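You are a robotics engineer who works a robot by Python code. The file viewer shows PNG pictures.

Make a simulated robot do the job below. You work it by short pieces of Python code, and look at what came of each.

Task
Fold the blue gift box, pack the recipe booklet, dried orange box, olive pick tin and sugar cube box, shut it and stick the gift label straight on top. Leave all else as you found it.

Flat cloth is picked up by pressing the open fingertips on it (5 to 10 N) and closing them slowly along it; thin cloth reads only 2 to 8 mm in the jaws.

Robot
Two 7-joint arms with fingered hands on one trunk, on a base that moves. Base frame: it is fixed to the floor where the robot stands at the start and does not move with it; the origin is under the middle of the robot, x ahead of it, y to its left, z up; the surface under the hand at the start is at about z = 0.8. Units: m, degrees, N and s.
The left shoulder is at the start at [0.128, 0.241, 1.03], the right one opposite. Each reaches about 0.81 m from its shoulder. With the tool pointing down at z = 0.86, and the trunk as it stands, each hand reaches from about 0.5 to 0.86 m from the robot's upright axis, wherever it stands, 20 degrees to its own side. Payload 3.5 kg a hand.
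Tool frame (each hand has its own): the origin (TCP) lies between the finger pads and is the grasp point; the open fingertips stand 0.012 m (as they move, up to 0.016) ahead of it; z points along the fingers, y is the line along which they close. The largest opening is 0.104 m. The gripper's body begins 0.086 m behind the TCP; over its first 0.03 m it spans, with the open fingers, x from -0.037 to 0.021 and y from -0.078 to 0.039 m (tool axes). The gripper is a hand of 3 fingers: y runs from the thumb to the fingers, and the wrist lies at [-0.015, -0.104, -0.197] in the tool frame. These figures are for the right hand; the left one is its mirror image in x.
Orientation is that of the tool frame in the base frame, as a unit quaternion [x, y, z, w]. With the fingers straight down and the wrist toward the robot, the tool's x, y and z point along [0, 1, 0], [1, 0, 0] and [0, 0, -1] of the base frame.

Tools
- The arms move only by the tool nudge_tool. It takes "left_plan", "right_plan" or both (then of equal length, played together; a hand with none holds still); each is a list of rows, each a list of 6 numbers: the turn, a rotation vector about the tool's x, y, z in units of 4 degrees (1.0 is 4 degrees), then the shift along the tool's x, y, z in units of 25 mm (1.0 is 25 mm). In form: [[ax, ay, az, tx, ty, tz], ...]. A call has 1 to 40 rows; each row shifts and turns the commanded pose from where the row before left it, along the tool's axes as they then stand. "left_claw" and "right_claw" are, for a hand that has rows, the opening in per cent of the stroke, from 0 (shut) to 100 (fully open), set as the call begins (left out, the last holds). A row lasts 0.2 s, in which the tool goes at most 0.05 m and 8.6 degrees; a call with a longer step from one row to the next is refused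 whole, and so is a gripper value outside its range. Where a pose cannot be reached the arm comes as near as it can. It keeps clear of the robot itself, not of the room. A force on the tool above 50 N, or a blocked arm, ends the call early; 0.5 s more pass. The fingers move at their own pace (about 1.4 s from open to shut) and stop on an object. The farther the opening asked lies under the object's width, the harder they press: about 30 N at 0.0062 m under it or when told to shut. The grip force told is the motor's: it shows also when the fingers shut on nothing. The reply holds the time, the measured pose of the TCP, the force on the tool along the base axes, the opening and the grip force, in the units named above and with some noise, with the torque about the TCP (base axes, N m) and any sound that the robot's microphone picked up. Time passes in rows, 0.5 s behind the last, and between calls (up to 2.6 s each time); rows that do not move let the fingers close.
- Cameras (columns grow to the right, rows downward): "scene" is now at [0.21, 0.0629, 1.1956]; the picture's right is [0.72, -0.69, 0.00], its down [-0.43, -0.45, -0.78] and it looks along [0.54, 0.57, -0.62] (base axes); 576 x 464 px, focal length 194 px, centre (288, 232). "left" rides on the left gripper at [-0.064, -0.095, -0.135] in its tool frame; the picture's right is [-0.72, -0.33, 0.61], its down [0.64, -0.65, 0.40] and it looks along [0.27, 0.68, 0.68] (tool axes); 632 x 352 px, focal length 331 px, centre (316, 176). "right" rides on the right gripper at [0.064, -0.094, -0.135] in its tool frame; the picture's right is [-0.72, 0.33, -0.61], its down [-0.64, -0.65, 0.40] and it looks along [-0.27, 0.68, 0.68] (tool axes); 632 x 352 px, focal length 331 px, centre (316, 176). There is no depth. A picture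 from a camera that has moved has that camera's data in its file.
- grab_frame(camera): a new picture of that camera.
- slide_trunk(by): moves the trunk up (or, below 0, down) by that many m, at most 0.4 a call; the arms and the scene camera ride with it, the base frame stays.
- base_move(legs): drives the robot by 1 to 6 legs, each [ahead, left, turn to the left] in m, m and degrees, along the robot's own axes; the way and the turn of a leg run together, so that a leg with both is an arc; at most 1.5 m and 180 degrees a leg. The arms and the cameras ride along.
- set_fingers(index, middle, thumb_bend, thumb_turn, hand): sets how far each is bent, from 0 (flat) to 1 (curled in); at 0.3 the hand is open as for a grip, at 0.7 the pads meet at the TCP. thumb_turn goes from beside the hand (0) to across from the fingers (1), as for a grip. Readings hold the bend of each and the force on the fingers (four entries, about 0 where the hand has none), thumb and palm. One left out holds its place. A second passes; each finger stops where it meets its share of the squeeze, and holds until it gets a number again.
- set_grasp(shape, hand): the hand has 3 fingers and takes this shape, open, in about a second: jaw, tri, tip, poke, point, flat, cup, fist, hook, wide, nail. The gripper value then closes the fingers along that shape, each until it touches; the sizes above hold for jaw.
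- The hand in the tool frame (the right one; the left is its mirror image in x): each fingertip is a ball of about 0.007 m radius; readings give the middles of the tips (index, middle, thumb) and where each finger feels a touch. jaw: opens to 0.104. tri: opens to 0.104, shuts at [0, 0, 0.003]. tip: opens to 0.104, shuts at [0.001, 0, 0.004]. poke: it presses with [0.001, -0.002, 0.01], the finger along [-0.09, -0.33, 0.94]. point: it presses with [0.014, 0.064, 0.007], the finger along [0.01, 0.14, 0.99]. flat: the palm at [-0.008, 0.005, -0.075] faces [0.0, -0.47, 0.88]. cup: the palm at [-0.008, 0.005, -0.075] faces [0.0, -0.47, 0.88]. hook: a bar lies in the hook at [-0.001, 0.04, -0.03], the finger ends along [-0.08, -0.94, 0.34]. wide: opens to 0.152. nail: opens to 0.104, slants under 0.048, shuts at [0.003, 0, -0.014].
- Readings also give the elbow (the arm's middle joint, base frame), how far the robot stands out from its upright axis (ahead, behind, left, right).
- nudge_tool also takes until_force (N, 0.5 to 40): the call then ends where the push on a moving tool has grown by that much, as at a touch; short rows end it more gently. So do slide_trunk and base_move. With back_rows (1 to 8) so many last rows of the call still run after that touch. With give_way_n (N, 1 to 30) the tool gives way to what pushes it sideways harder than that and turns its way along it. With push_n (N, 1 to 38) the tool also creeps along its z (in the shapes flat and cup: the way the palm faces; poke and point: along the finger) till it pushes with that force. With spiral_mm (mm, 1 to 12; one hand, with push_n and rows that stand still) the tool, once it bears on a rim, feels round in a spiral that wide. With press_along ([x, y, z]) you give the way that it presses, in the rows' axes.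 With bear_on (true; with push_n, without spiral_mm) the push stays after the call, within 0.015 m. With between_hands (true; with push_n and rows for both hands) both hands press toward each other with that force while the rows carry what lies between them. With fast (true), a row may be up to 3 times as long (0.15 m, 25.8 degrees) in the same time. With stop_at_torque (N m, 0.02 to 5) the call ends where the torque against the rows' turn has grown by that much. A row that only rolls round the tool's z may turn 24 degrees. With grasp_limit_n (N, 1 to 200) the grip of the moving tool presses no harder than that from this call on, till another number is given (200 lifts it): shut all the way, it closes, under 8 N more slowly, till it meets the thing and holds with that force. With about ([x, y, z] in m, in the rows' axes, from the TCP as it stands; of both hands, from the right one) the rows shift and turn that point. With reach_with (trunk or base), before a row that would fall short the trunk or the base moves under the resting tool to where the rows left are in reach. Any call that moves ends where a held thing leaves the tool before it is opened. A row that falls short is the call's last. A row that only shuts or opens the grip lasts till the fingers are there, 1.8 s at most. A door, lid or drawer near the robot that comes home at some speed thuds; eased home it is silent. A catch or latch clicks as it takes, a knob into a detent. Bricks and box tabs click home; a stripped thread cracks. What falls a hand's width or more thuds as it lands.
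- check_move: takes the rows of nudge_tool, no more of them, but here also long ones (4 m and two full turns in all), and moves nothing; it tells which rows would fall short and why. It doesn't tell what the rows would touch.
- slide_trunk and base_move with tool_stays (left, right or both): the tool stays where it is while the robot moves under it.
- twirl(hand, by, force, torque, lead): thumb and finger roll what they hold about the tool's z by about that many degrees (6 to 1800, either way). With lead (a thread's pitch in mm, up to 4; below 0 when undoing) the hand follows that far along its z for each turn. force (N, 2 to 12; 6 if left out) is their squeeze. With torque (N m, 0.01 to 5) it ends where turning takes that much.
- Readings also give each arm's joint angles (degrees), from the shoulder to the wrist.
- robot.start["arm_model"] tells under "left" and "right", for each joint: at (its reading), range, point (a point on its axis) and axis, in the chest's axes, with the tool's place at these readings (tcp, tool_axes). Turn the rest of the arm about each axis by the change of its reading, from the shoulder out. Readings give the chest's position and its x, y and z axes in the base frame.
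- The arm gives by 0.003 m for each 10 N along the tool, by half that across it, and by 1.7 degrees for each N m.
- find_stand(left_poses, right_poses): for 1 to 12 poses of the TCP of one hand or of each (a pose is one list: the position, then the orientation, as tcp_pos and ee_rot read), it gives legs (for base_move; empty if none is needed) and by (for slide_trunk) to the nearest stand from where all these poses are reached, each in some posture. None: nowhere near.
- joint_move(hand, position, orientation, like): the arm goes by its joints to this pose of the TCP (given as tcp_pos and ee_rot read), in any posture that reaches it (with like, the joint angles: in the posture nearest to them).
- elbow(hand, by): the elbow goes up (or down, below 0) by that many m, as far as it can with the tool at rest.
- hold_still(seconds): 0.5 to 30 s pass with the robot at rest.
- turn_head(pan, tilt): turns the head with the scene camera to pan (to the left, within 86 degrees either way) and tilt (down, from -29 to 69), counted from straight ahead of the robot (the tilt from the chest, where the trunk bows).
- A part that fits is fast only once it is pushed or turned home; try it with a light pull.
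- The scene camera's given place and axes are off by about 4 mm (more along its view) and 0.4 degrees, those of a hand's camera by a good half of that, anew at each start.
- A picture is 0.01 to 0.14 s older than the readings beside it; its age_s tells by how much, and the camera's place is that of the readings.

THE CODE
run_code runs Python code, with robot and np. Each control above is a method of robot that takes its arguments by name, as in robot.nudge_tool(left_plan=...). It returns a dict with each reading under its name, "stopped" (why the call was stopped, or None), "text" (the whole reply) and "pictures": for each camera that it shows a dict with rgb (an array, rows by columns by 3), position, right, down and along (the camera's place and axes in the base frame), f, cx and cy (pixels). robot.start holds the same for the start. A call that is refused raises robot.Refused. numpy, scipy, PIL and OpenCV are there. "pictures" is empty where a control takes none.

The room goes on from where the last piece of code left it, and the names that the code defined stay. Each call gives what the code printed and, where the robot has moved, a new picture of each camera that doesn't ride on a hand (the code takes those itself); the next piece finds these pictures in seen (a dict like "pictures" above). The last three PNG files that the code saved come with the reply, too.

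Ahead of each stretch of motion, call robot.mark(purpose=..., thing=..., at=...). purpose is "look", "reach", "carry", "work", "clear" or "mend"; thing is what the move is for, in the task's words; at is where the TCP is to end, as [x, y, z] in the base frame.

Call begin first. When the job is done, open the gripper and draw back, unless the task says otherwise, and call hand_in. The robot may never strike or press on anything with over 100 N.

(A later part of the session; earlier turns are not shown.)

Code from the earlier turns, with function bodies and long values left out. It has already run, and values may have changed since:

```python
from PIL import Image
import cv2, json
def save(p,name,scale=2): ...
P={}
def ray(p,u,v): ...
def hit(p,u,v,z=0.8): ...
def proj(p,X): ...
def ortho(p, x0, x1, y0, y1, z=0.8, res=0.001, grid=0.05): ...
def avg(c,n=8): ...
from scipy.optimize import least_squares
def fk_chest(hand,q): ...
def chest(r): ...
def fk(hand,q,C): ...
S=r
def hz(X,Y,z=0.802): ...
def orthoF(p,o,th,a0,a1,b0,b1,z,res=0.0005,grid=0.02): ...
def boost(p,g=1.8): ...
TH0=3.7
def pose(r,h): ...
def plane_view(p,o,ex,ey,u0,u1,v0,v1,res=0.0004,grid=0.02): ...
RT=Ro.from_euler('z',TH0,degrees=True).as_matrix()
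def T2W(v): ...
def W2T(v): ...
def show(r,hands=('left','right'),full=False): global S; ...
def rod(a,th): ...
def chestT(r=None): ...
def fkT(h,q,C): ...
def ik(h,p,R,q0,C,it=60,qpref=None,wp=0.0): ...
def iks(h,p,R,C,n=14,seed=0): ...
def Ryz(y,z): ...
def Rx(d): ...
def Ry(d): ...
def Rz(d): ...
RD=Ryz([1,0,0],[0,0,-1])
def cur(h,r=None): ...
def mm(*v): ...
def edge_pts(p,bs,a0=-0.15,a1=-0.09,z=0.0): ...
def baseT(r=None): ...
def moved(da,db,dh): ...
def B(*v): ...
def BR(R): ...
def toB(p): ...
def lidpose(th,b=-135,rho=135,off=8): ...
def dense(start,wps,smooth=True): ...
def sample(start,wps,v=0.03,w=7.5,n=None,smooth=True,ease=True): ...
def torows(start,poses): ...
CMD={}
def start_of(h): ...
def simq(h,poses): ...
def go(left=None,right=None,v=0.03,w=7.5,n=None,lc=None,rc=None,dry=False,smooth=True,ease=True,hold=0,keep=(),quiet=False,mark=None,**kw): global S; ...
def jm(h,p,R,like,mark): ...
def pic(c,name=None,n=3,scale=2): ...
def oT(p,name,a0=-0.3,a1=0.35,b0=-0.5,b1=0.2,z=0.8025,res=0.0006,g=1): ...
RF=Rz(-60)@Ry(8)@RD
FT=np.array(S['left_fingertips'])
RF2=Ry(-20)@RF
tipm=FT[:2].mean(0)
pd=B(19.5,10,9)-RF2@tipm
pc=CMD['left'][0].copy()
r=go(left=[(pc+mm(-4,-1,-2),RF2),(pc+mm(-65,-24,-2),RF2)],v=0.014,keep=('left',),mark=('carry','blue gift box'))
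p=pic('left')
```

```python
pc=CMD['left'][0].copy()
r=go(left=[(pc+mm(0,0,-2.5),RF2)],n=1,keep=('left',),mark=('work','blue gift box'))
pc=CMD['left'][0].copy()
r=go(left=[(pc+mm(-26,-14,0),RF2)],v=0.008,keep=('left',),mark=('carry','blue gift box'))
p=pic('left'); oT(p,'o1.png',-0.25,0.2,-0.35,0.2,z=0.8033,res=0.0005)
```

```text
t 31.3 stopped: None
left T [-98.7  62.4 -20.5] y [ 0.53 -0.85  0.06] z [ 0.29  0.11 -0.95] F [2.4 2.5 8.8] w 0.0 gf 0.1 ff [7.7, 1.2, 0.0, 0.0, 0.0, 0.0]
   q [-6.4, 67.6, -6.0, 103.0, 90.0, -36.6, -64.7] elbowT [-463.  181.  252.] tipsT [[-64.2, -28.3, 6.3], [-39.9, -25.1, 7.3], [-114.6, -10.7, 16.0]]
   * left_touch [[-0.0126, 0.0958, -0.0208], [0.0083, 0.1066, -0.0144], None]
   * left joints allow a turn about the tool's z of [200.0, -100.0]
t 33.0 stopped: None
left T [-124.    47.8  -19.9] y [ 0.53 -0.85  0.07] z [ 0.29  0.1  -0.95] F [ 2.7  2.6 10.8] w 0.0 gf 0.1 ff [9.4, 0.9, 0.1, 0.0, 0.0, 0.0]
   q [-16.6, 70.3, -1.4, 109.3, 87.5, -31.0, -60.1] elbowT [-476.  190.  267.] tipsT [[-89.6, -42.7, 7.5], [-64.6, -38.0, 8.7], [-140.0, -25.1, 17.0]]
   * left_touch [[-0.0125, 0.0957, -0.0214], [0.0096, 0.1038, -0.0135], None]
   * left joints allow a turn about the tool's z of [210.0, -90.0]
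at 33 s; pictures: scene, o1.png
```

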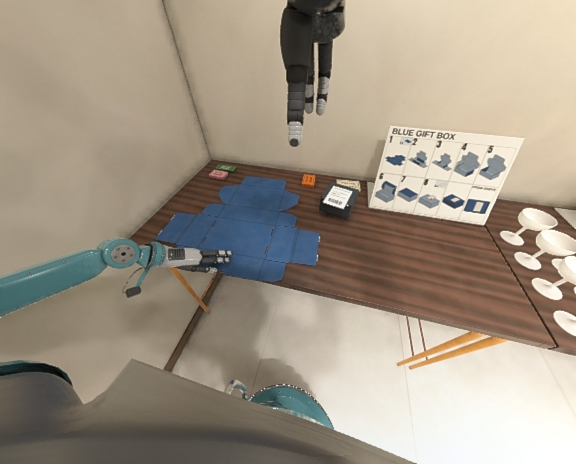

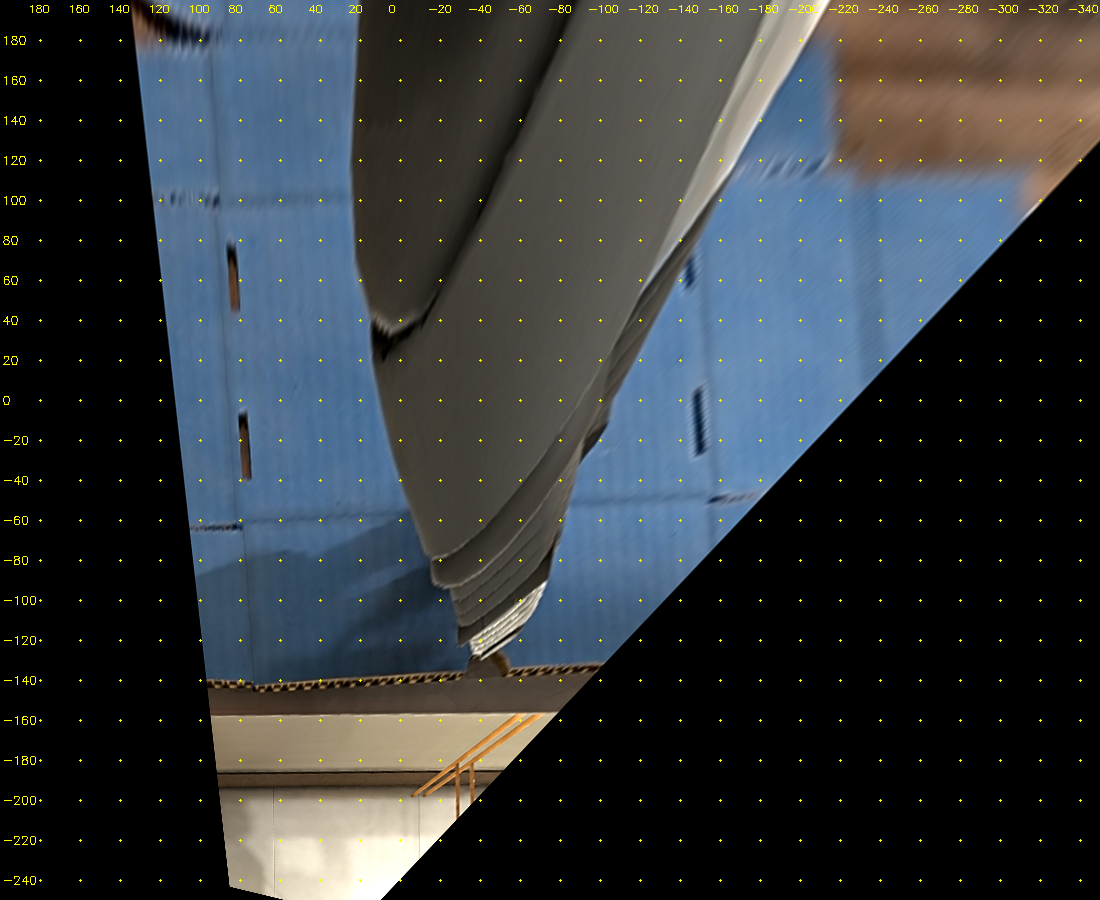

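```python
BOX=dict(o=mm(-55,-38,1.3),th=3.2)
p0,R0=start_of('left')
RL=Rz(-15)@RD
r=go(left=[(p0+mm(3,0,22),RF2),(B(85,35,55),RL)],v=0.03,mark=('reach','blue gift box'),quiet=True)
r=robot.set_grasp(shape='jaw',hand='left'); S=r
r=go(left=[(B(112,25,22),RL)],v=0.012,lc=25,mark=('reach','blue gift box'),hold=1)
p=pic('left'); oT(p,'o1.png',-0.15,0.45,-0.35,0.3,z=0.8033)
oT(avg('scene',5),'o2.png',-0.2,0.5,-0.45,0.35,z=0.8033,res=0.0007)
```

```text
t 38.2 stopped: None
left T [56.  -5.  23.2] y [ 0.97 -0.26  0.  ] z [ 0.  0. -1.] F [-0.3  0.1 -0.5] w 0.0297 gf 8.6 ff [0.1, 0.0, 0.1, 0.0, 0.0, 0.0]
   q [40.6, 41.6, -25.6, 86.0, 47.5, -63.9, 1.6] elbowT [-313.   95.  187.] tipsT [[70.9, -15.0, 20.5], [77.7, 0.4, 18.5], [33.2, -0.5, 19.5]]
   * left joints allow a turn about the tool's z of [70.0, -140.0]
at 38 s; pictures: scene, o1.png, o2.png
```

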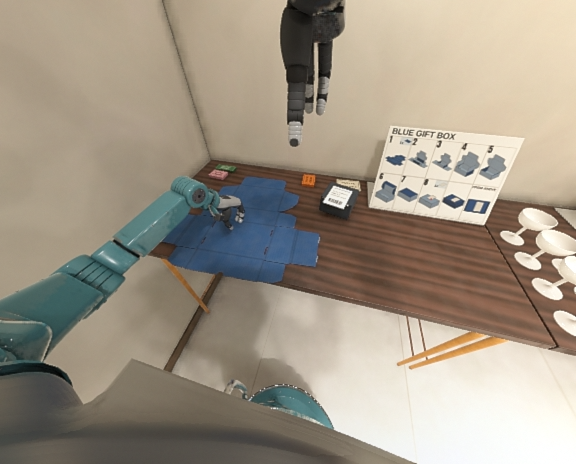

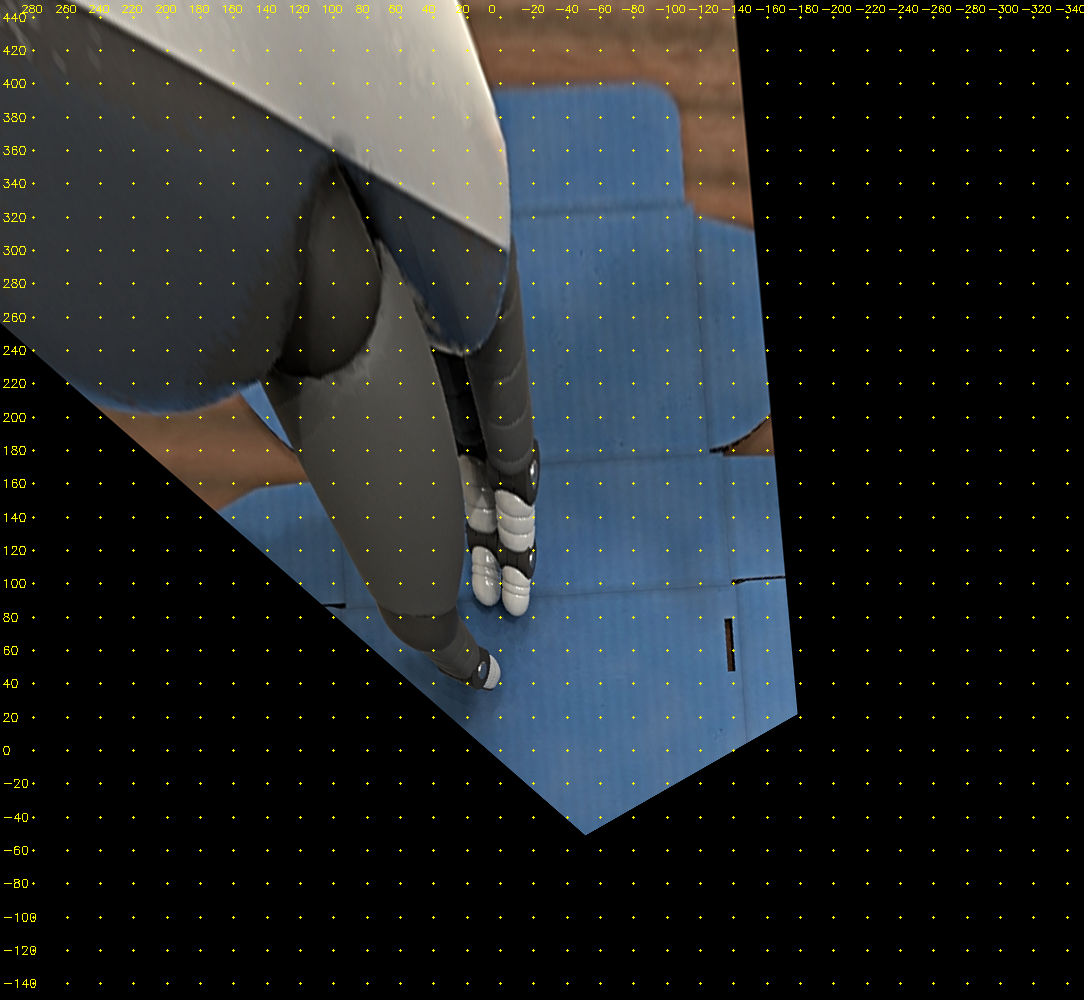

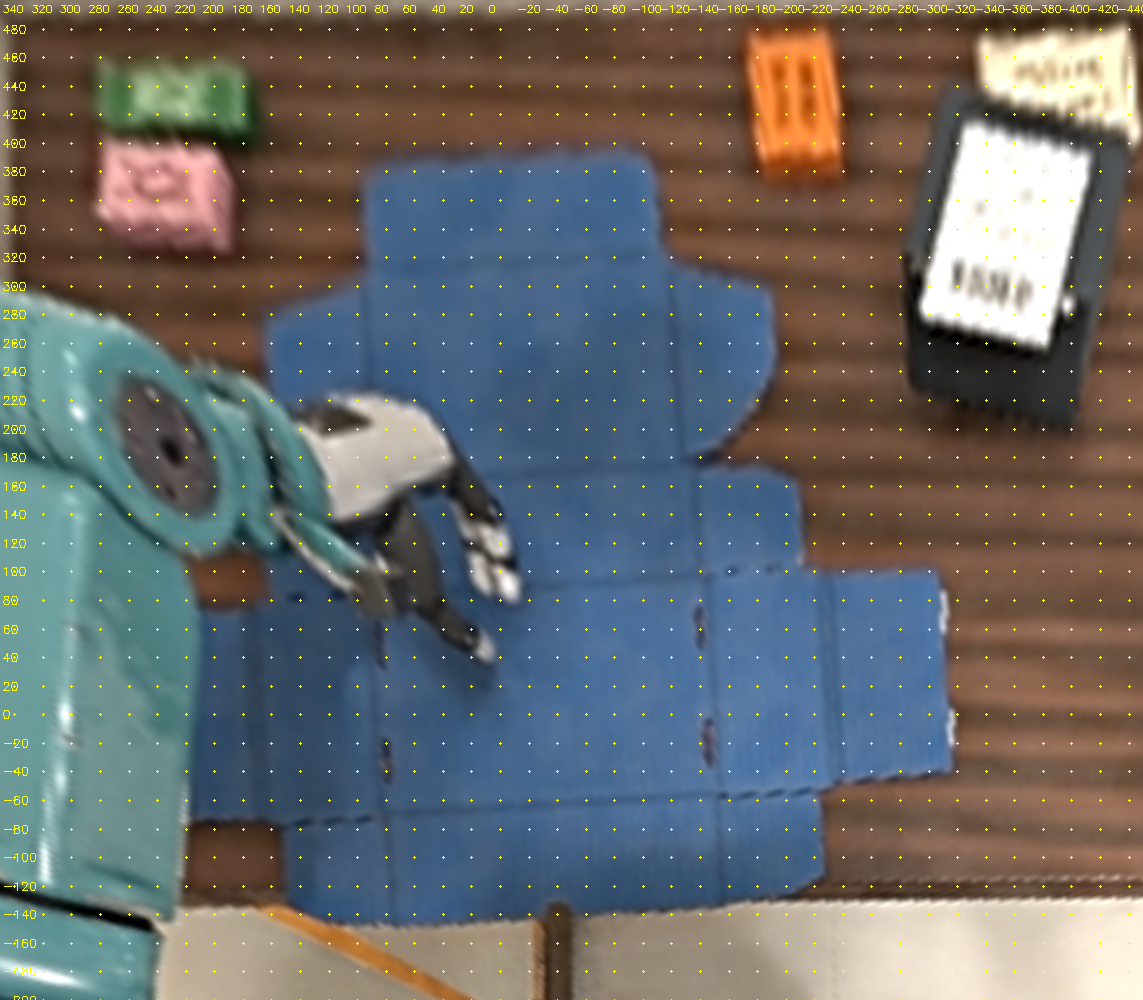

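```python
BOX=dict(o=mm(-62,-34,1.3),th=3.7)
p0,R0=cur('left')
r=go(left=[(np.r_[p0[:2],0.011],RL)],v=0.004,ease=False,until_force=4,mark=('work','blue gift box'),quiet=True)
r=robot.nudge_tool(left_plan=[[0]*6]*3,push_n=8,bear_on=True); show(r,('left',))
FTR=np.array([[0.0106,0.0952,-0.0243],[-0.0108,0.1042,-0.0165],[0.0514,0.0492,-0.0444]])
RW=Rz(30)@Ry(-20)@RD
def fw(th,rho,b=30,off=9,R=RW):
    t=np.radians(th); tip=B(-(rho*np.cos(t)+off*np.sin(t)),b,1+rho*np.sin(t)-off*np.cos(t)); return tip-R@FTR[1],R
pre=(B(-125,20,-10)-RW@FTR[1],RW)
for q,pts in iks('right',*pre,chestT()):
    print(np.round(q),np.round(pts[3]*1000),np.round(pts[5]*1000))
    for th,rho in [(0,72),(60,60),(125,60)]:
        q,e,pts=ik('right',*fw(th,rho),q,chestT()); print('    ',np.round(q),round(e,4),np.round(pts[3]*1000))
```

```text
stopped stopped in row 4 (left hand): the force on the tool changed by as much as was asked; the commanded pose now lies on the row's line, as far along as the tool got
t 40.5 stopped: None
left T [56.  -5.7 15.1] y [ 0.97 -0.26  0.  ] z [ 0.  0. -1.] F [-1.7 -0.8  9. ] w 0.0264 gf 0.1 ff [1.6, 0.0, 0.0, 0.0, 7.1, 0.0]
   q [40.1, 41.0, -25.8, 84.8, 47.2, -62.5, 1.0] elbowT [-313.   91.  184.] tipsT [[73.7, -16.4, 11.5], [78.2, -0.5, 11.4], [35.3, -0.8, 11.8]]
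   * left_mean force [-1.23, -0.12, 5.82]
   * left_still pressing with 8
   * left_touch [[-0.0099, 0.0205, 0.0117], None, [-0.0042, -0.0254, 0.0126]]
   * right_mean force [0.12, -0.09, 0.04]
   * left joints allow a turn about the tool's z of [70.0, -130.0]
[ 19. -23. -90.  69. -43. -66.  71.] [-414. -434.  110.] [-409. -155.   90.]
     [ 29. -23. -90.  62. -34. -63.  74.] 0.0527 [-369. -433.  122.]
     [ 40. -23. -90.  69. -21. -70.  70.] 0.0503 [-322. -433.  145.]
     [ 52. -23. -90.  60. -10. -63.  73.] 0.0777 [-280. -433.  177.]
[  17.  -23.  -88.   69.  136.   65. -110.] [-420. -434.  109.] [-409. -155.   90.]
     [  29.  -23.  -90.   62.  146.   63. -106.] 0.0528 [-369. -433.  122.]
     [  40.  -23.  -90.   69.  159.   70. -110.] 0.0504 [-323. -433.  145.]
     [  47.  -23.  -84.   60.  164.   62. -112.] 0.0811 [-295. -433.  164.]
at 41 s; pictures: scene
```

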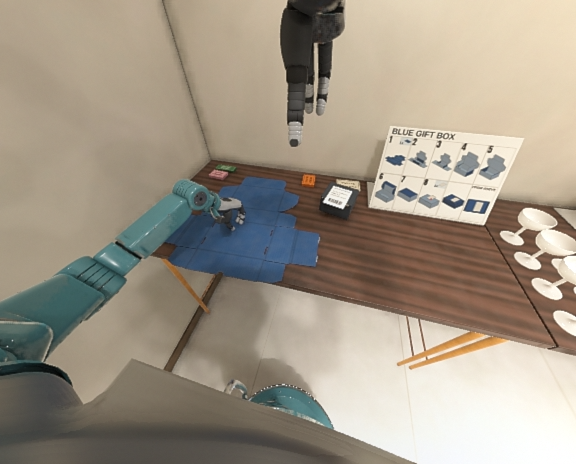

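```python
RW=Rz(58)@Ry(-18)@RD
def fw(th,rho,b=-32,off=9):
    t=np.radians(th); tip=B(-(rho*np.cos(t)+off*np.sin(t)),b,1+rho*np.sin(t)-off*np.cos(t)); return tip-RW@FTR[1],RW
pre=(B(-115,-70,0)-RW@FTR[1],RW)
sols=iks('right',*pre,chestT())
for q,pts in sols:
    print(np.round(q),np.round(pts[3]*1000),np.round(pts[5]*1000))
    for th,rho in [(0,72),(60,60),(125,60)]:
        q,e,pts=ik('right',*fw(th,rho),q,chestT()); print('    ',np.round(q),round(e,4),np.round(pts[3]*1000))
print(pre[0],cur('right')[0])
```

```text
[ 17.   7. -68. 106.  -2. -49.  15.] [-405. -588.   75.] [-303. -329.  109.]
     [ 24.  -1. -67.  92.   2. -45.  14.] 0.0 [-373. -545.   85.]
     [ 31.  -3. -64.  96.   9. -54.  13.] 0.0 [-336. -538.   99.]
     [ 40.  -5. -61.  85.  19. -49.   8.] 0.0 [-295. -527.  125.]
[ 45.  11. -96. 106.  -7. -51.  54.] [-285. -608.  128.] [-303. -329.  109.]
     [ 49.   3. -94.  92.  -1. -45.  53.] 0.0 [-269. -566.  139.]
     [ 57.   3. -92.  96.  10. -49.  50.] 0.0 [-235. -566.  172.]
     [ 64.   1. -91.  85.  20. -39.  45.] 0.0 [-213. -555.  201.]
[-0.2312 -0.1853 -0.0466] [-0.1013 -0.2653  0.4367]
at 41 s; pictures: none, as the robot has not moved
```

```python
def simj(h,q1,q0=None):
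    q0=np.array(S[h+'_joint angles']) if q0 is None else q0
    for s in np.linspace(0,1,7):
        p,R,pts,ax=fkT(h,q0+(q1-q0)*s,chestT()); print('   tcp',np.round(p*1000),'wrist',np.round(pts[5]*1000),'elbow',np.round(pts[3]*1000))
hi=(pre[0]+mm(-10,-25,95),RW)
q,e,pts=ik('right',*hi,[40,15,-85,106,-5,-55,45],chestT()); print(q,e); simj('right',q)
r=jm('right',*hi,q,('reach','front wall of the blue gift box'))
r=robot.set_grasp(shape='flat',hand='right'); show(r); print(r['right_fingertips'])
pic('right','r.png')
```

```text
[ 43.5371  13.9938 -84.8296 125.789    3.088  -67.7084  41.7822] 1.8823237017217993e-09
   tcp [-101. -265.  437.] wrist [-205. -279.  634.] elbow [-217. -546.  549.]
   tcp [-171. -165.  360.] wrist [-165. -287.  547.] elbow [-178. -559.  479.]
   tcp [-233. -107.  371.] wrist [-151. -297.  456.] elbow [-160. -572.  402.]
   tcp [-214.  -92.  393.] wrist [-164. -308.  369.] elbow [-163. -584.  323.]
   tcp [-152. -107.  337.] wrist [-199. -322.  295.] elbow [-186. -597.  247.]
   tcp [-143. -146.  195.] wrist [-251. -337.  239.] elbow [-230. -610.  180.]
   tcp [-241. -210.   48.] wrist [-313. -354.  204.] elbow [-289. -623.  128.]
Traceback (most recent call last):
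  File "code25", line 8, in <module>
    r=jm('right',*hi,q,('reach','front wall of the blue gift box'))
  File "code11", line 61, in jm
    r=robot.joint_move(hand=h,position=[float(x) for x in T2W(p)],orientation=[float(x) for x in Ro.from_matrix(RT@R).as_quat()],like=[float(x) for x in like]); CMD.pop(h,None); show(r,(h,)); return r
Refused: it found no way there; nothing moved
at 41 s; pictures: scene
```

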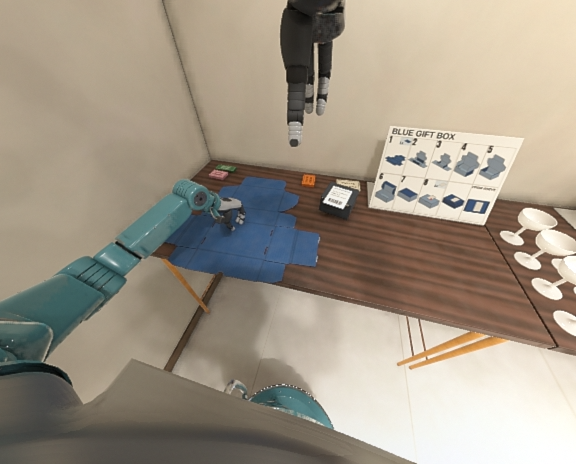

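```python
hi=(mm(-170,-330,130),Rz(45)@Ry(-12)@RD)
q,e,pts=ik('right',*hi,[40,25,-70,106,-5,-55,35],chestT()); print(q,e); simj('right',q)
r=jm('right',*hi,q,('reach','front wall of the blue gift box'))
r=robot.set_grasp(shape='flat',hand='right'); show(r); print(r['right_fingertips'])
pic('right','r.png')
go(right=[pre,fw(-8,76),fw(0,72),fw(16,72),fw(40,60),fw(70,60),fw(100,60),fw(120,60)],dry=True)
```

```text
[ 48.0513  25.524  -61.3432 140.2635  24.2693 -86.2516  38.753 ] 1.8243228206181987e-08
   tcp [-101. -265.  437.] wrist [-205. -279.  634.] elbow [-217. -546.  549.]
   tcp [-196. -161.  397.] wrist [-176. -302.  569.] elbow [-180. -569.  485.]
   tcp [-254. -126.  467.] wrist [-165. -328.  503.] elbow [-162. -593.  414.]
   tcp [-195. -150.  525.] wrist [-169. -355.  440.] elbow [-163. -616.  340.]
   tcp [ -91. -197.  461.] wrist [-188. -383.  383.] elbow [-183. -640.  271.]
   tcp [ -68. -254.  292.] wrist [-220. -412.  336.] elbow [-221. -662.  210.]
   tcp [-170. -330.  130.] wrist [-261. -442.  301.] elbow [-272. -685.  162.]
t 45.5 stopped: None
right T [-171.1 -329.4  131. ] y [0.69 0.69 0.21] z [ 0.15  0.15 -0.98] F [-0.7  0.2  0.1] w 0.1039 gf 0.2 ff [0.0, 0.0, 0.0, 0.0, 0.1, 0.0]
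   q [47.1, 25.0, -60.4, 140.4, 24.0, -86.9, 37.8] elbowT [-271. -679.  159.] tipsT [[-135.1, -284.7, 140.1], [-121.8, -295.7, 139.0], [-211.4, -369.8, 116.8]]
   * left_still pressing with 8
   * left_touch [None, None, [-0.0044, -0.0242, 0.0127]]
t 46.4 stopped: None
left T [56.1 -5.8 15.3] y [ 0.97 -0.26  0.  ] z [ 0.  0. -1.] F [0.2 0.3 8.4] w 0.0263 gf 0.1 ff [0.1, 0.0, 0.1, 0.0, 8.5, 0.0]
   q [40.2, 41.0, -25.8, 84.9, 47.1, -62.7, 1.1] elbowT [-314.   94.  185.] tipsT [[73.1, -17.0, 12.2], [78.3, -0.6, 11.5], [35.4, -0.9, 12.1]]
right T [-171.  -329.3  131. ] y [0.69 0.69 0.21] z [ 0.15  0.15 -0.98] F [-0.8 -0.7  0.1] w 0.0 gf 0.2 ff [0.0, 0.1, 0.0, 0.0, 0.1, 0.1]
   q [47.1, 25.0, -60.4, 140.4, 24.0, -86.9, 37.8] elbowT [-271. -679.  159.] tipsT [[-117.2, -260.2, 170.1], [-95.8, -268.5, 165.6], [-175.2, -266.3, 186.4]]
   * left_still pressing with 8
   * left_touch [None, None, [-0.0038, -0.0246, 0.012]]
[[0.0107, 0.0931, -0.0202], [-0.0103, 0.1012, -0.0139], [0.0475, 0.0522, -0.0455]]
right model: err 0.0000 q [ 52.   0. -76.  86.  20. -45.  27.] elbow [-251. -550.  156.] wrist [-169. -282.  166.]
CHECK 16 rows: right hand would fall short: row 2, 3, 4, 5, 6, 7 (row 2: the arm would meet the robot's body; short by 0.03 m and 1.0 degrees; another posture of the arm reaches the last pose; with reach_with the robot looks for a place from which the rows are in reach)
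right fingertips at the last pose, as now bent (base frame): [[0.249, 0.446, 0.858], [0.273, 0.444, 0.854], [0.195, 0.422, 0.869]]
at 46 s; pictures: scene, r.png
```

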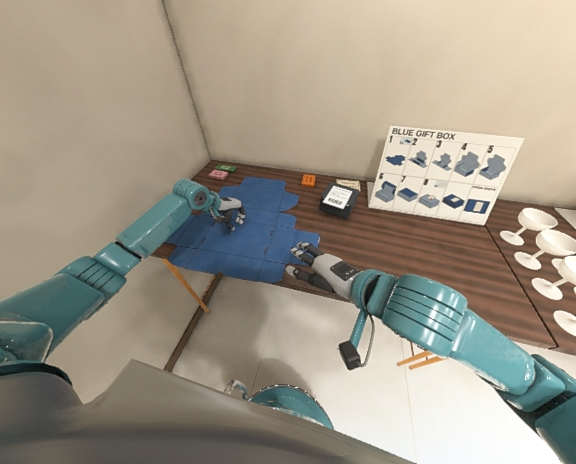

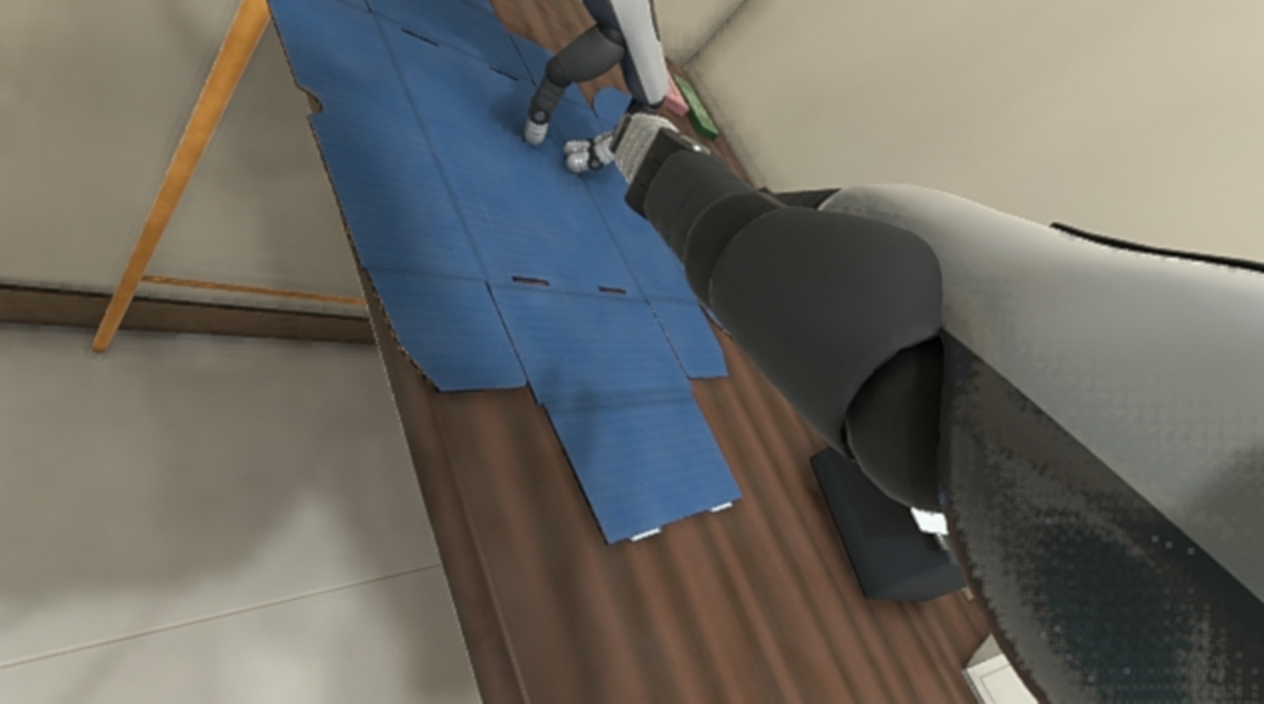

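```python
def oB(p,name,a0=-0.13,a1=0.3,b0=-0.32,b1=0.25,z=0.002,res=0.0005,g=1):
    o=T2W(BOX['o']); Image.fromarray(orthoF(boost(p,g),o,TH0+BOX['th'],a0,a1,b0,b1,o[2]+z,res)).save(name)
oB(P['right'],'o1.png')
FTR=np.array(S['right_fingertips'])
RW=Rz(73)@Ry(-18)@RD
pre=(B(-102,-75,4)-RW@FTR[1],RW)
go(right=[(pre[0]+mm(0,-45,70),RW),pre,fw(-9,80),fw(0,72),fw(16,72),fw(40,60),fw(70,60),fw(100,60),fw(120,60)],dry=True)
```

```text
right model: err 0.0000 q [ 59.   2. -77.  77.  54. -36.  -5.] elbow [-223. -561.  186.] wrist [-107. -307.  170.]
CHECK 16 rows: every row is in reach
right fingertips at the last pose, as now bent (base frame): [[0.25, 0.442, 0.861], [0.274, 0.446, 0.858], [0.205, 0.405, 0.872]]
at 46 s; pictures: scene, o1.png
```

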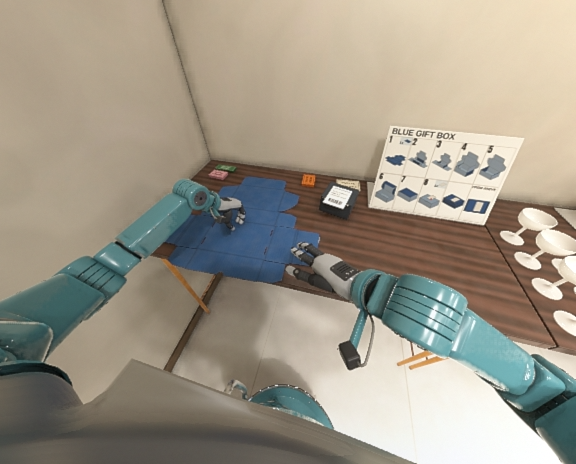

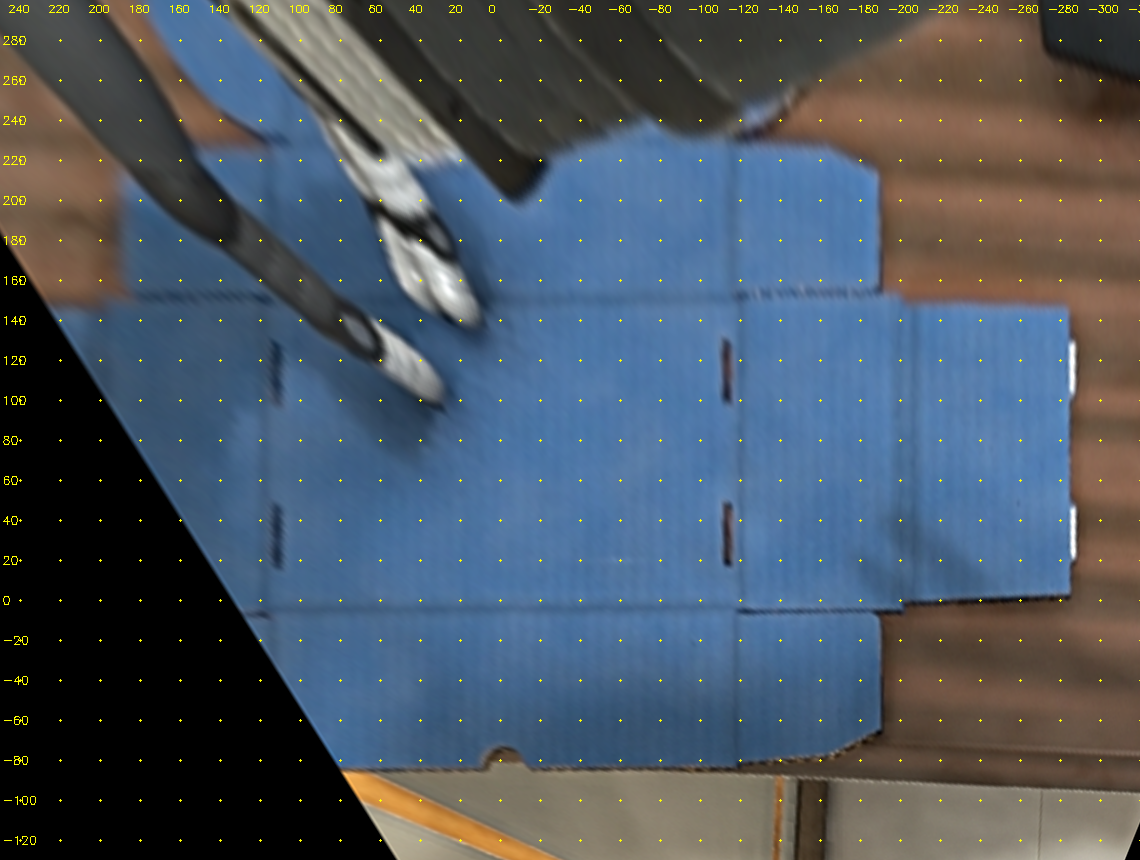

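```python
BOX=dict(o=mm(-65,-35,1.3),th=3.7)
tp=lambda *v:(B(*v)-RW@FTR[1],RW)
r=go(right=[tp(-104,-120,70),tp(-104,-70,-2),tp(-90,-42,-20),tp(-74,-33,-21)],v=0.028,mark=('reach','front wall of the blue gift box'))
r=go(right=[fw(0,72),fw(16,71),fw(30,65),fw(45,60),fw(60,60),fw(75,60),fw(90,60),fw(102,60),fw(112,60)],v=0.012,hold=2,mark=('work','front wall of the blue gift box'))
show(r,('left',))
pic('right','r.png')
```

```text
t 49.3 stopped: None
right T [-172.5 -159.5  -65.6] y [0.28 0.91 0.31] z [ 0.09  0.29 -0.95] F [-1.7 -1.  -0.8] w 0.0 gf 0.1 ff [0.0, 2.4, 0.0, 0.0, 0.1, 0.0]
   q [42.4, 6.0, -79.4, 86.4, 30.0, -33.2, 4.8] elbowT [-290. -579.  122.] tipsT [[-159.1, -78.5, -17.8], [-136.1, -71.4, -15.1], [-200.1, -110.6, -4.3]]
   * left_still pressing with 8
   * left_touch [None, None, [-0.0043, -0.0249, 0.0123]]
   * right_touch [None, [-0.0165, 0.0873, -0.0461], None]
   * right joints allow a turn about the tool's z of [30.0, -20.0]
t 52.8 stopped: None
right T [ -84.6 -149.4   18.4] y [0.28 0.91 0.31] z [ 0.09  0.3  -0.95] F [-2.1 -0.4  1.1] w 0.0 gf 0.0 ff [0.0, 1.6, 0.1, 0.0, 0.1, 0.1]
   q [58.5, 3.0, -76.6, 80.3, 51.1, -36.7, -3.0] elbowT [-226. -565.  184.] tipsT [[-71.1, -66.4, 68.0], [-45.2, -62.0, 70.0], [-112.3, -100.9, 80.1]]
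   * left_mean force [-0.39, 0.2, 5.14]
   * left_still pressing with 8
   * left_touch [None, None, [-0.0043, -0.0291, 0.0129]]
   * right_mean force [-1.66, -0.26, -0.51]
   * right_touch [None, [-0.0172, 0.1096, -0.0207], None]
   * right joints allow a turn about the tool's z of [60.0, -70.0]
t 52.8 stopped: None
left T [55.5 -6.8 15. ] y [ 0.97 -0.26 -0.  ] z [-0.  0. -1.] F [-2.2 -0.1  9.1] w 0.0269 gf 0.1 ff [0.0, 0.1, 0.0, 0.1, 8.8, 0.1]
   q [40.2, 41.0, -25.8, 85.0, 47.2, -62.9, 1.2] elbowT [-314.   95.  183.] tipsT [[72.5, -17.9, 11.8], [77.6, -1.6, 11.2], [30.0, 0.5, 11.2]]
   * left_mean force [-0.39, 0.2, 5.14]
   * left_still pressing with 8
   * left_touch [None, None, [-0.0043, -0.0291, 0.0129]]
   * right_mean force [-1.66, -0.26, -0.51]
   * right_touch [None, [-0.0172, 0.1096, -0.0207], None]
   * right joints allow a turn about the tool's z of [60.0, -70.0]
at 53 s; pictures: scene, r.png
```

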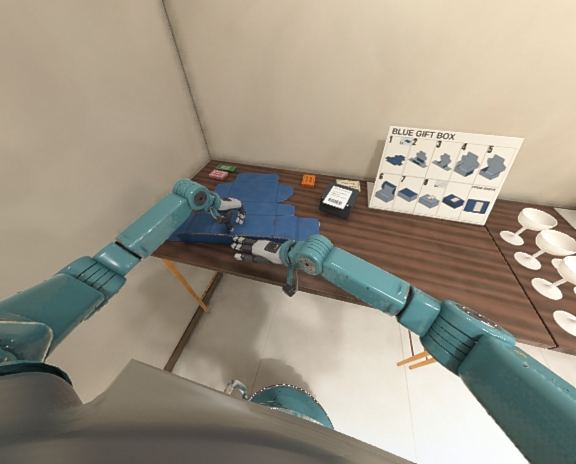

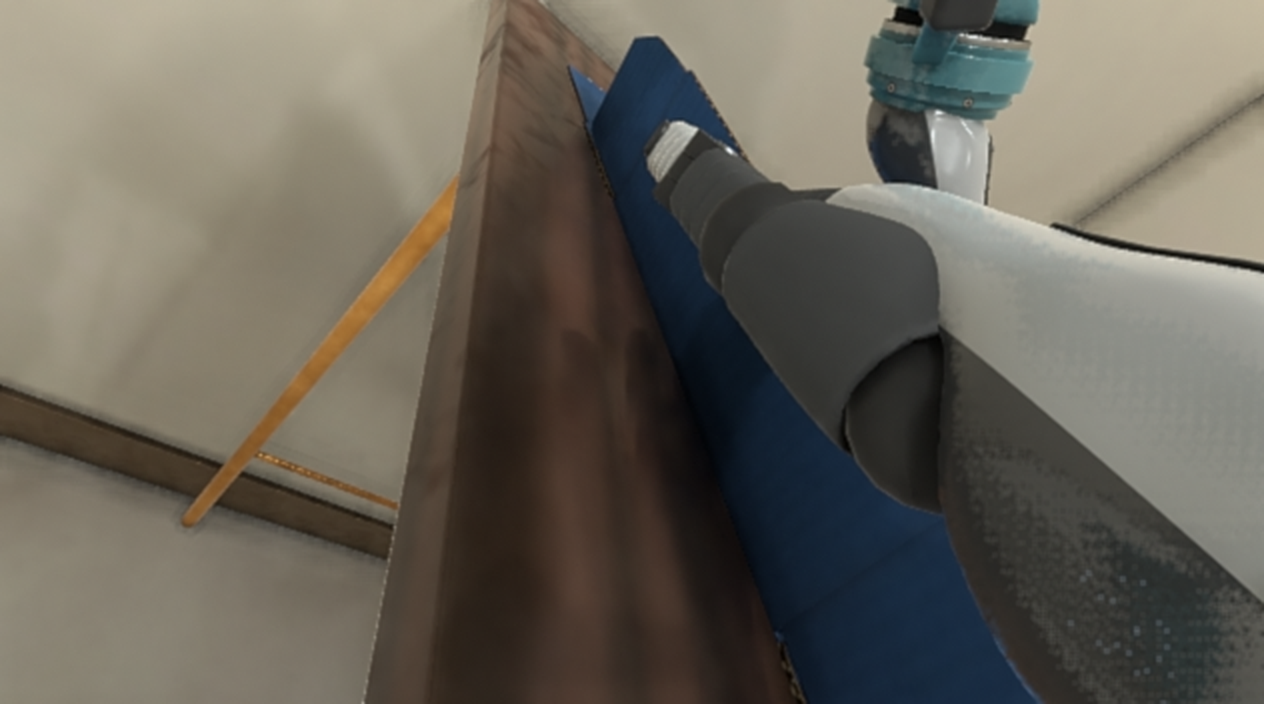

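```python
def Hm(R=np.eye(3),t=(0,0,0)):
    M=np.eye(4); M[:3,:3]=R; M[:3,3]=t; return M
# each panel: local x runs away from its crease, y along the crease, z to the inner face
def rect(L,w0,w1=None):
    w1=w0 if w1 is None else w1; return [(0,-w0),(L,-w1),(L,w1),(0,w0)]
EAR=[(0,3),(69,3),(72,6),(72,61),(47,74.5),(0,77)]
FLAP=[(0,2),(14,5),(27,12),(43,27),(58,47),(70,67),(70,119),(0,145)]
TUCK=[(0,-103.5),(56,-103.5),(65,-100.5),(71,-94.5),(74,-85),(74,85),(71,94.5),(65,100.5),(56,103.5),(0,103.5)]
def panels(m):
    g=lambda k:m.get(k,0.0)
    M0=Hm(Rz(m['th']),(m['a'],m['b'],2.3+g('z')))
    if g('tilt'): M0=M0@Hm(t=(g('piv'),0,0))@Hm(Ry(-g('tilt')))@Hm(t=(-g('piv'),0,0))
    out={}
    def child(M,o,yaw,ang): return M@Hm(Rz(yaw),(o[0],o[1],0))@Hm(Ry(-ang))
    out['base']=(M0,[(0,-119),(154,-119),(154,119),(0,119)])
    MF=child(M0,(0,0),180,g('F')); out['F']=(MF,rect(79,116.5))
    MK=child(M0,(154,0),0,g('K')); out['K']=(MK,rect(79,116.5))
    ML=child(MK,(79,0),0,g('L')); out['L']=(ML,rect(151,108))
    out['T']=(child(ML,(151,0),0,g('T')),TUCK)
    for s,n in ((1,'l'),(-1,'r')):
        out['D'+n]=(child(ML,(0,108*s),90*s,g('D'+n)),[(x,-s*y) for x,y in FLAP])
        out['EK'+n]=(child(MK,(0,116.5*s),90*s,g('EK'+n)),[(x,-s*y) for x,y in EAR])
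        out['EF'+n]=(child(MF,(0,-116.5*s),-90*s,g('EF'+n)),[(x,s*y) for x,y in EAR])
        MS=child(M0,(77,119*s),90*s,g('S'+n)); out['S'+n]=(MS,rect(80,78))
        MP=child(MS,(80,0),0,g('I'+n)/2); out['P'+n]=(MP,rect(6.5,73.5))
        out['I'+n]=(child(MP,(6.5,0),0,g('I'+n)/2),rect(77.5,73.5,71))
    res={k:(np.c_[np.array(v,float),np.zeros(len(v)),np.ones(len(v))]@M.T)[:,:3]/1000 for k,(M,v) in out.items()}
    return res,{k:v[0] for k,v in out.items()}
def slots(m):
    M0=panels(m)[1]['base']; o=[]
    for s in (1,-1):
        for a0,a1 in ((20.5,52.5),(102,134)):
            o.append((np.array([[a0,110.5*s,1,1],[a1,110.5*s,1,1],[a1,115.5*s,1,1],[a0,115.5*s,1,1]])@M0.T)[:,:3]/1000)
    return o
def camT(p):
    return dict(p,position=W2T(p['position']),right=np.array(p['right'])@RT,down=np.array(p['down'])@RT,along=np.array(p['along'])@RT)
def visible(X,polys,o):
    vis=np.ones(len(X),bool); D=X-o
    for V in polys.values():
        n=np.cross(V[1]-V[0],V[-1]-V[0]); n/=np.linalg.norm(n)
        den=D@n; t=((V[0]-o)@n)/np.where(np.abs(den)<1e-9,1e-9,den); Q=o+D*t[:,None]
        ins=np.ones(len(X),bool)
        for i in range(len(V)):
            e=V[(i+1)%len(V)]-V[i]; ins&=(np.cross(e/np.linalg.norm(e),Q-V[i])@n)>0.0007
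        vis&=~(ins&(t>0)&((1-t)*np.linalg.norm(D,axis=1)>0.002))
    return vis
def edge_samples(m,step=0.004):
    pl=panels(m)[0]; S_=[]
    items=list(pl.items())+[('slot%d'%i,v) for i,v in enumerate(slots(m))]
    for k,V in items:
        for i in range(len(V)):
            L_=np.linalg.norm(V[(i+1)%len(V)]-V[i]); n=max(1,int(L_/step))
            S_+=[(k,i,(j+0.5)/n) for j in range(n)]
    return S_
def edge_xyz(m,S_):
    pl=dict(panels(m)[0]); pl.update({'slot%d'%i:v for i,v in enumerate(slots(m))})
    A=np.array([pl[k][i] for k,i,t in S_]); Bq=np.array([pl[k][(i+1)%len(pl[k])] for k,i,t in S_]); t=np.array([s[2] for s in S_])[:,None]
    return A+(Bq-A)*t,Bq-A
def overlay(p,m,name=None,scale=2,crop=None,extra=None,gain=1.0,step=0.003):
    c=camT(p); S_=edge_samples(m,step); X,_=edge_xyz(m,S_); vis=visible(X,panels(m)[0],c['position'])&((X-c['position'])@c['along']>0.02)
    rgb=np.asarray(p['rgb']); x0,y0,x1,y1=crop or (0,0,rgb.shape[1],rgb.shape[0])
    im=np.array(Image.fromarray(rgb[y0:y1,x0:x1]).resize(((x1-x0)*scale,(y1-y0)*scale),Image.LANCZOS))
    if gain!=1: im=np.clip(255*(im/255.)**(1/gain),0,255).astype(np.uint8)
    for u,v in (proj(c,X[vis])-[x0,y0])*scale:
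        if 0<=u<im.shape[1] and 0<=v<im.shape[0]: cv2.circle(im,(int(u),int(v)),1,(255,60,0),-1)
    if extra is not None:
        for u,v in (proj(c,np.array(extra))-[x0,y0])*scale: cv2.drawMarker(im,(int(u),int(v)),(0,255,0),cv2.MARKER_CROSS,10,1)
    if name: Image.fromarray(im).save(name)
    return im
def fit(ps,m,keys,rad=(8,5,3,2),only=None,thr=3.0):
    m=dict(m)
    for rd in rad:
        S_=edge_samples(m)
        if only: S_=[s for s in S_ if s[0] in only or s[0][:4] in only]
        X,E=edge_xyz(m,S_); pl=panels(m)[0]; obs=[]
        for p in ps:
            c=camT(p); img=cv2.GaussianBlur(np.asarray(p['rgb'],np.float32),(0,0),0.6)
            ok=visible(X,pl,c['position'])&((X-c['position'])@c['along']>0.03); uv=proj(c,X); tg=proj(c,X+E*0.01)-uv; tg/=np.linalg.norm(tg,axis=1)[:,None]+1e-12; nn=np.c_[-tg[:,1],tg[:,0]]
            ok&=(uv[:,0]>3)&(uv[:,0]<img.shape[1]-3)&(uv[:,1]>3)&(uv[:,1]<img.shape[0]-3)
            rr_=rd*(0.6 if p['f']<250 else 1); ds=np.arange(-rr_-1.5,rr_+1.51,0.25); Q=(uv[:,None]+ds[None,:,None]*nn[:,None]-0.5).astype(np.float32)
            V=cv2.remap(img,Q[...,0],Q[...,1],cv2.INTER_LINEAR,borderMode=cv2.BORDER_REPLICATE)
            bl=(V[...,2]-V[...,0])/(V.sum(-1)+10)>0.14; bl&=V[...,2]>V[...,1]*1.12
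            G=np.linalg.norm(V[:,8:-4]-V[:,4:-8],axis=-1)*(bl[:,12:]|bl[:,:-12])*np.where(bl[:,12:]&bl[:,:-12],1,1)
            Gc=np.minimum(G,40)+G*0.05; i=np.argmax(Gc*(1-0.3*np.abs(ds[6:-6])/rr_),1); d=ds[6:-6][i]; gm=G[np.arange(len(i)),i]; ok&=gm>thr*2
            obs.append((c,ok,uv+nn*d[:,None],nn,np.minimum(gm/20,1)))
        def res(x):
            m2=dict(m); m2.update(zip(keys,x)); X2,_=edge_xyz(m2,S_)
            return np.concatenate([(((proj(c,X2[ok])-t[ok])*nn[ok]).sum(1))*w[ok] for c,ok,t,nn,w in obs]+[0.01*(x-x0)])
        x0=np.array([m.get(k,0.) for k in keys],float)
        sol=least_squares(res,x0,loss='cauchy',f_scale=max(0.5,rd/5),diff_step=None,max_nfev=12); m.update(zip(keys,map(float,sol.x)))
    print({k:round(m[k],1) for k in keys},'n',len(sol.fun),'med',round(float(np.median(np.abs(sol.fun))),2))
    return m
def setbox(m):
    global BOX; BOX=dict(o=mm(m['a'],m['b'],1.3),th=m['th'])
SC=(130,140,350,300)
M=dict(a=-62,b=-35,th=4.5,F=108)
ps=[pic('scene',n=5),pic('left'),P['right']]
M=fit(ps,M,['a','b','th','F'],rad=(12,8,5,3))
overlay(ps[0],M,'s.png',6,SC); overlay(ps[1],M,'l.png'); overlay(ps[2],M,'r.png',gain=1.5);
```

```text
{'a': -20.7, 'b': -42.4, 'th': 11.5, 'F': 73.7} n 1739 med 0.29
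at 53 s; pictures: s.png, l.png, r.png
```

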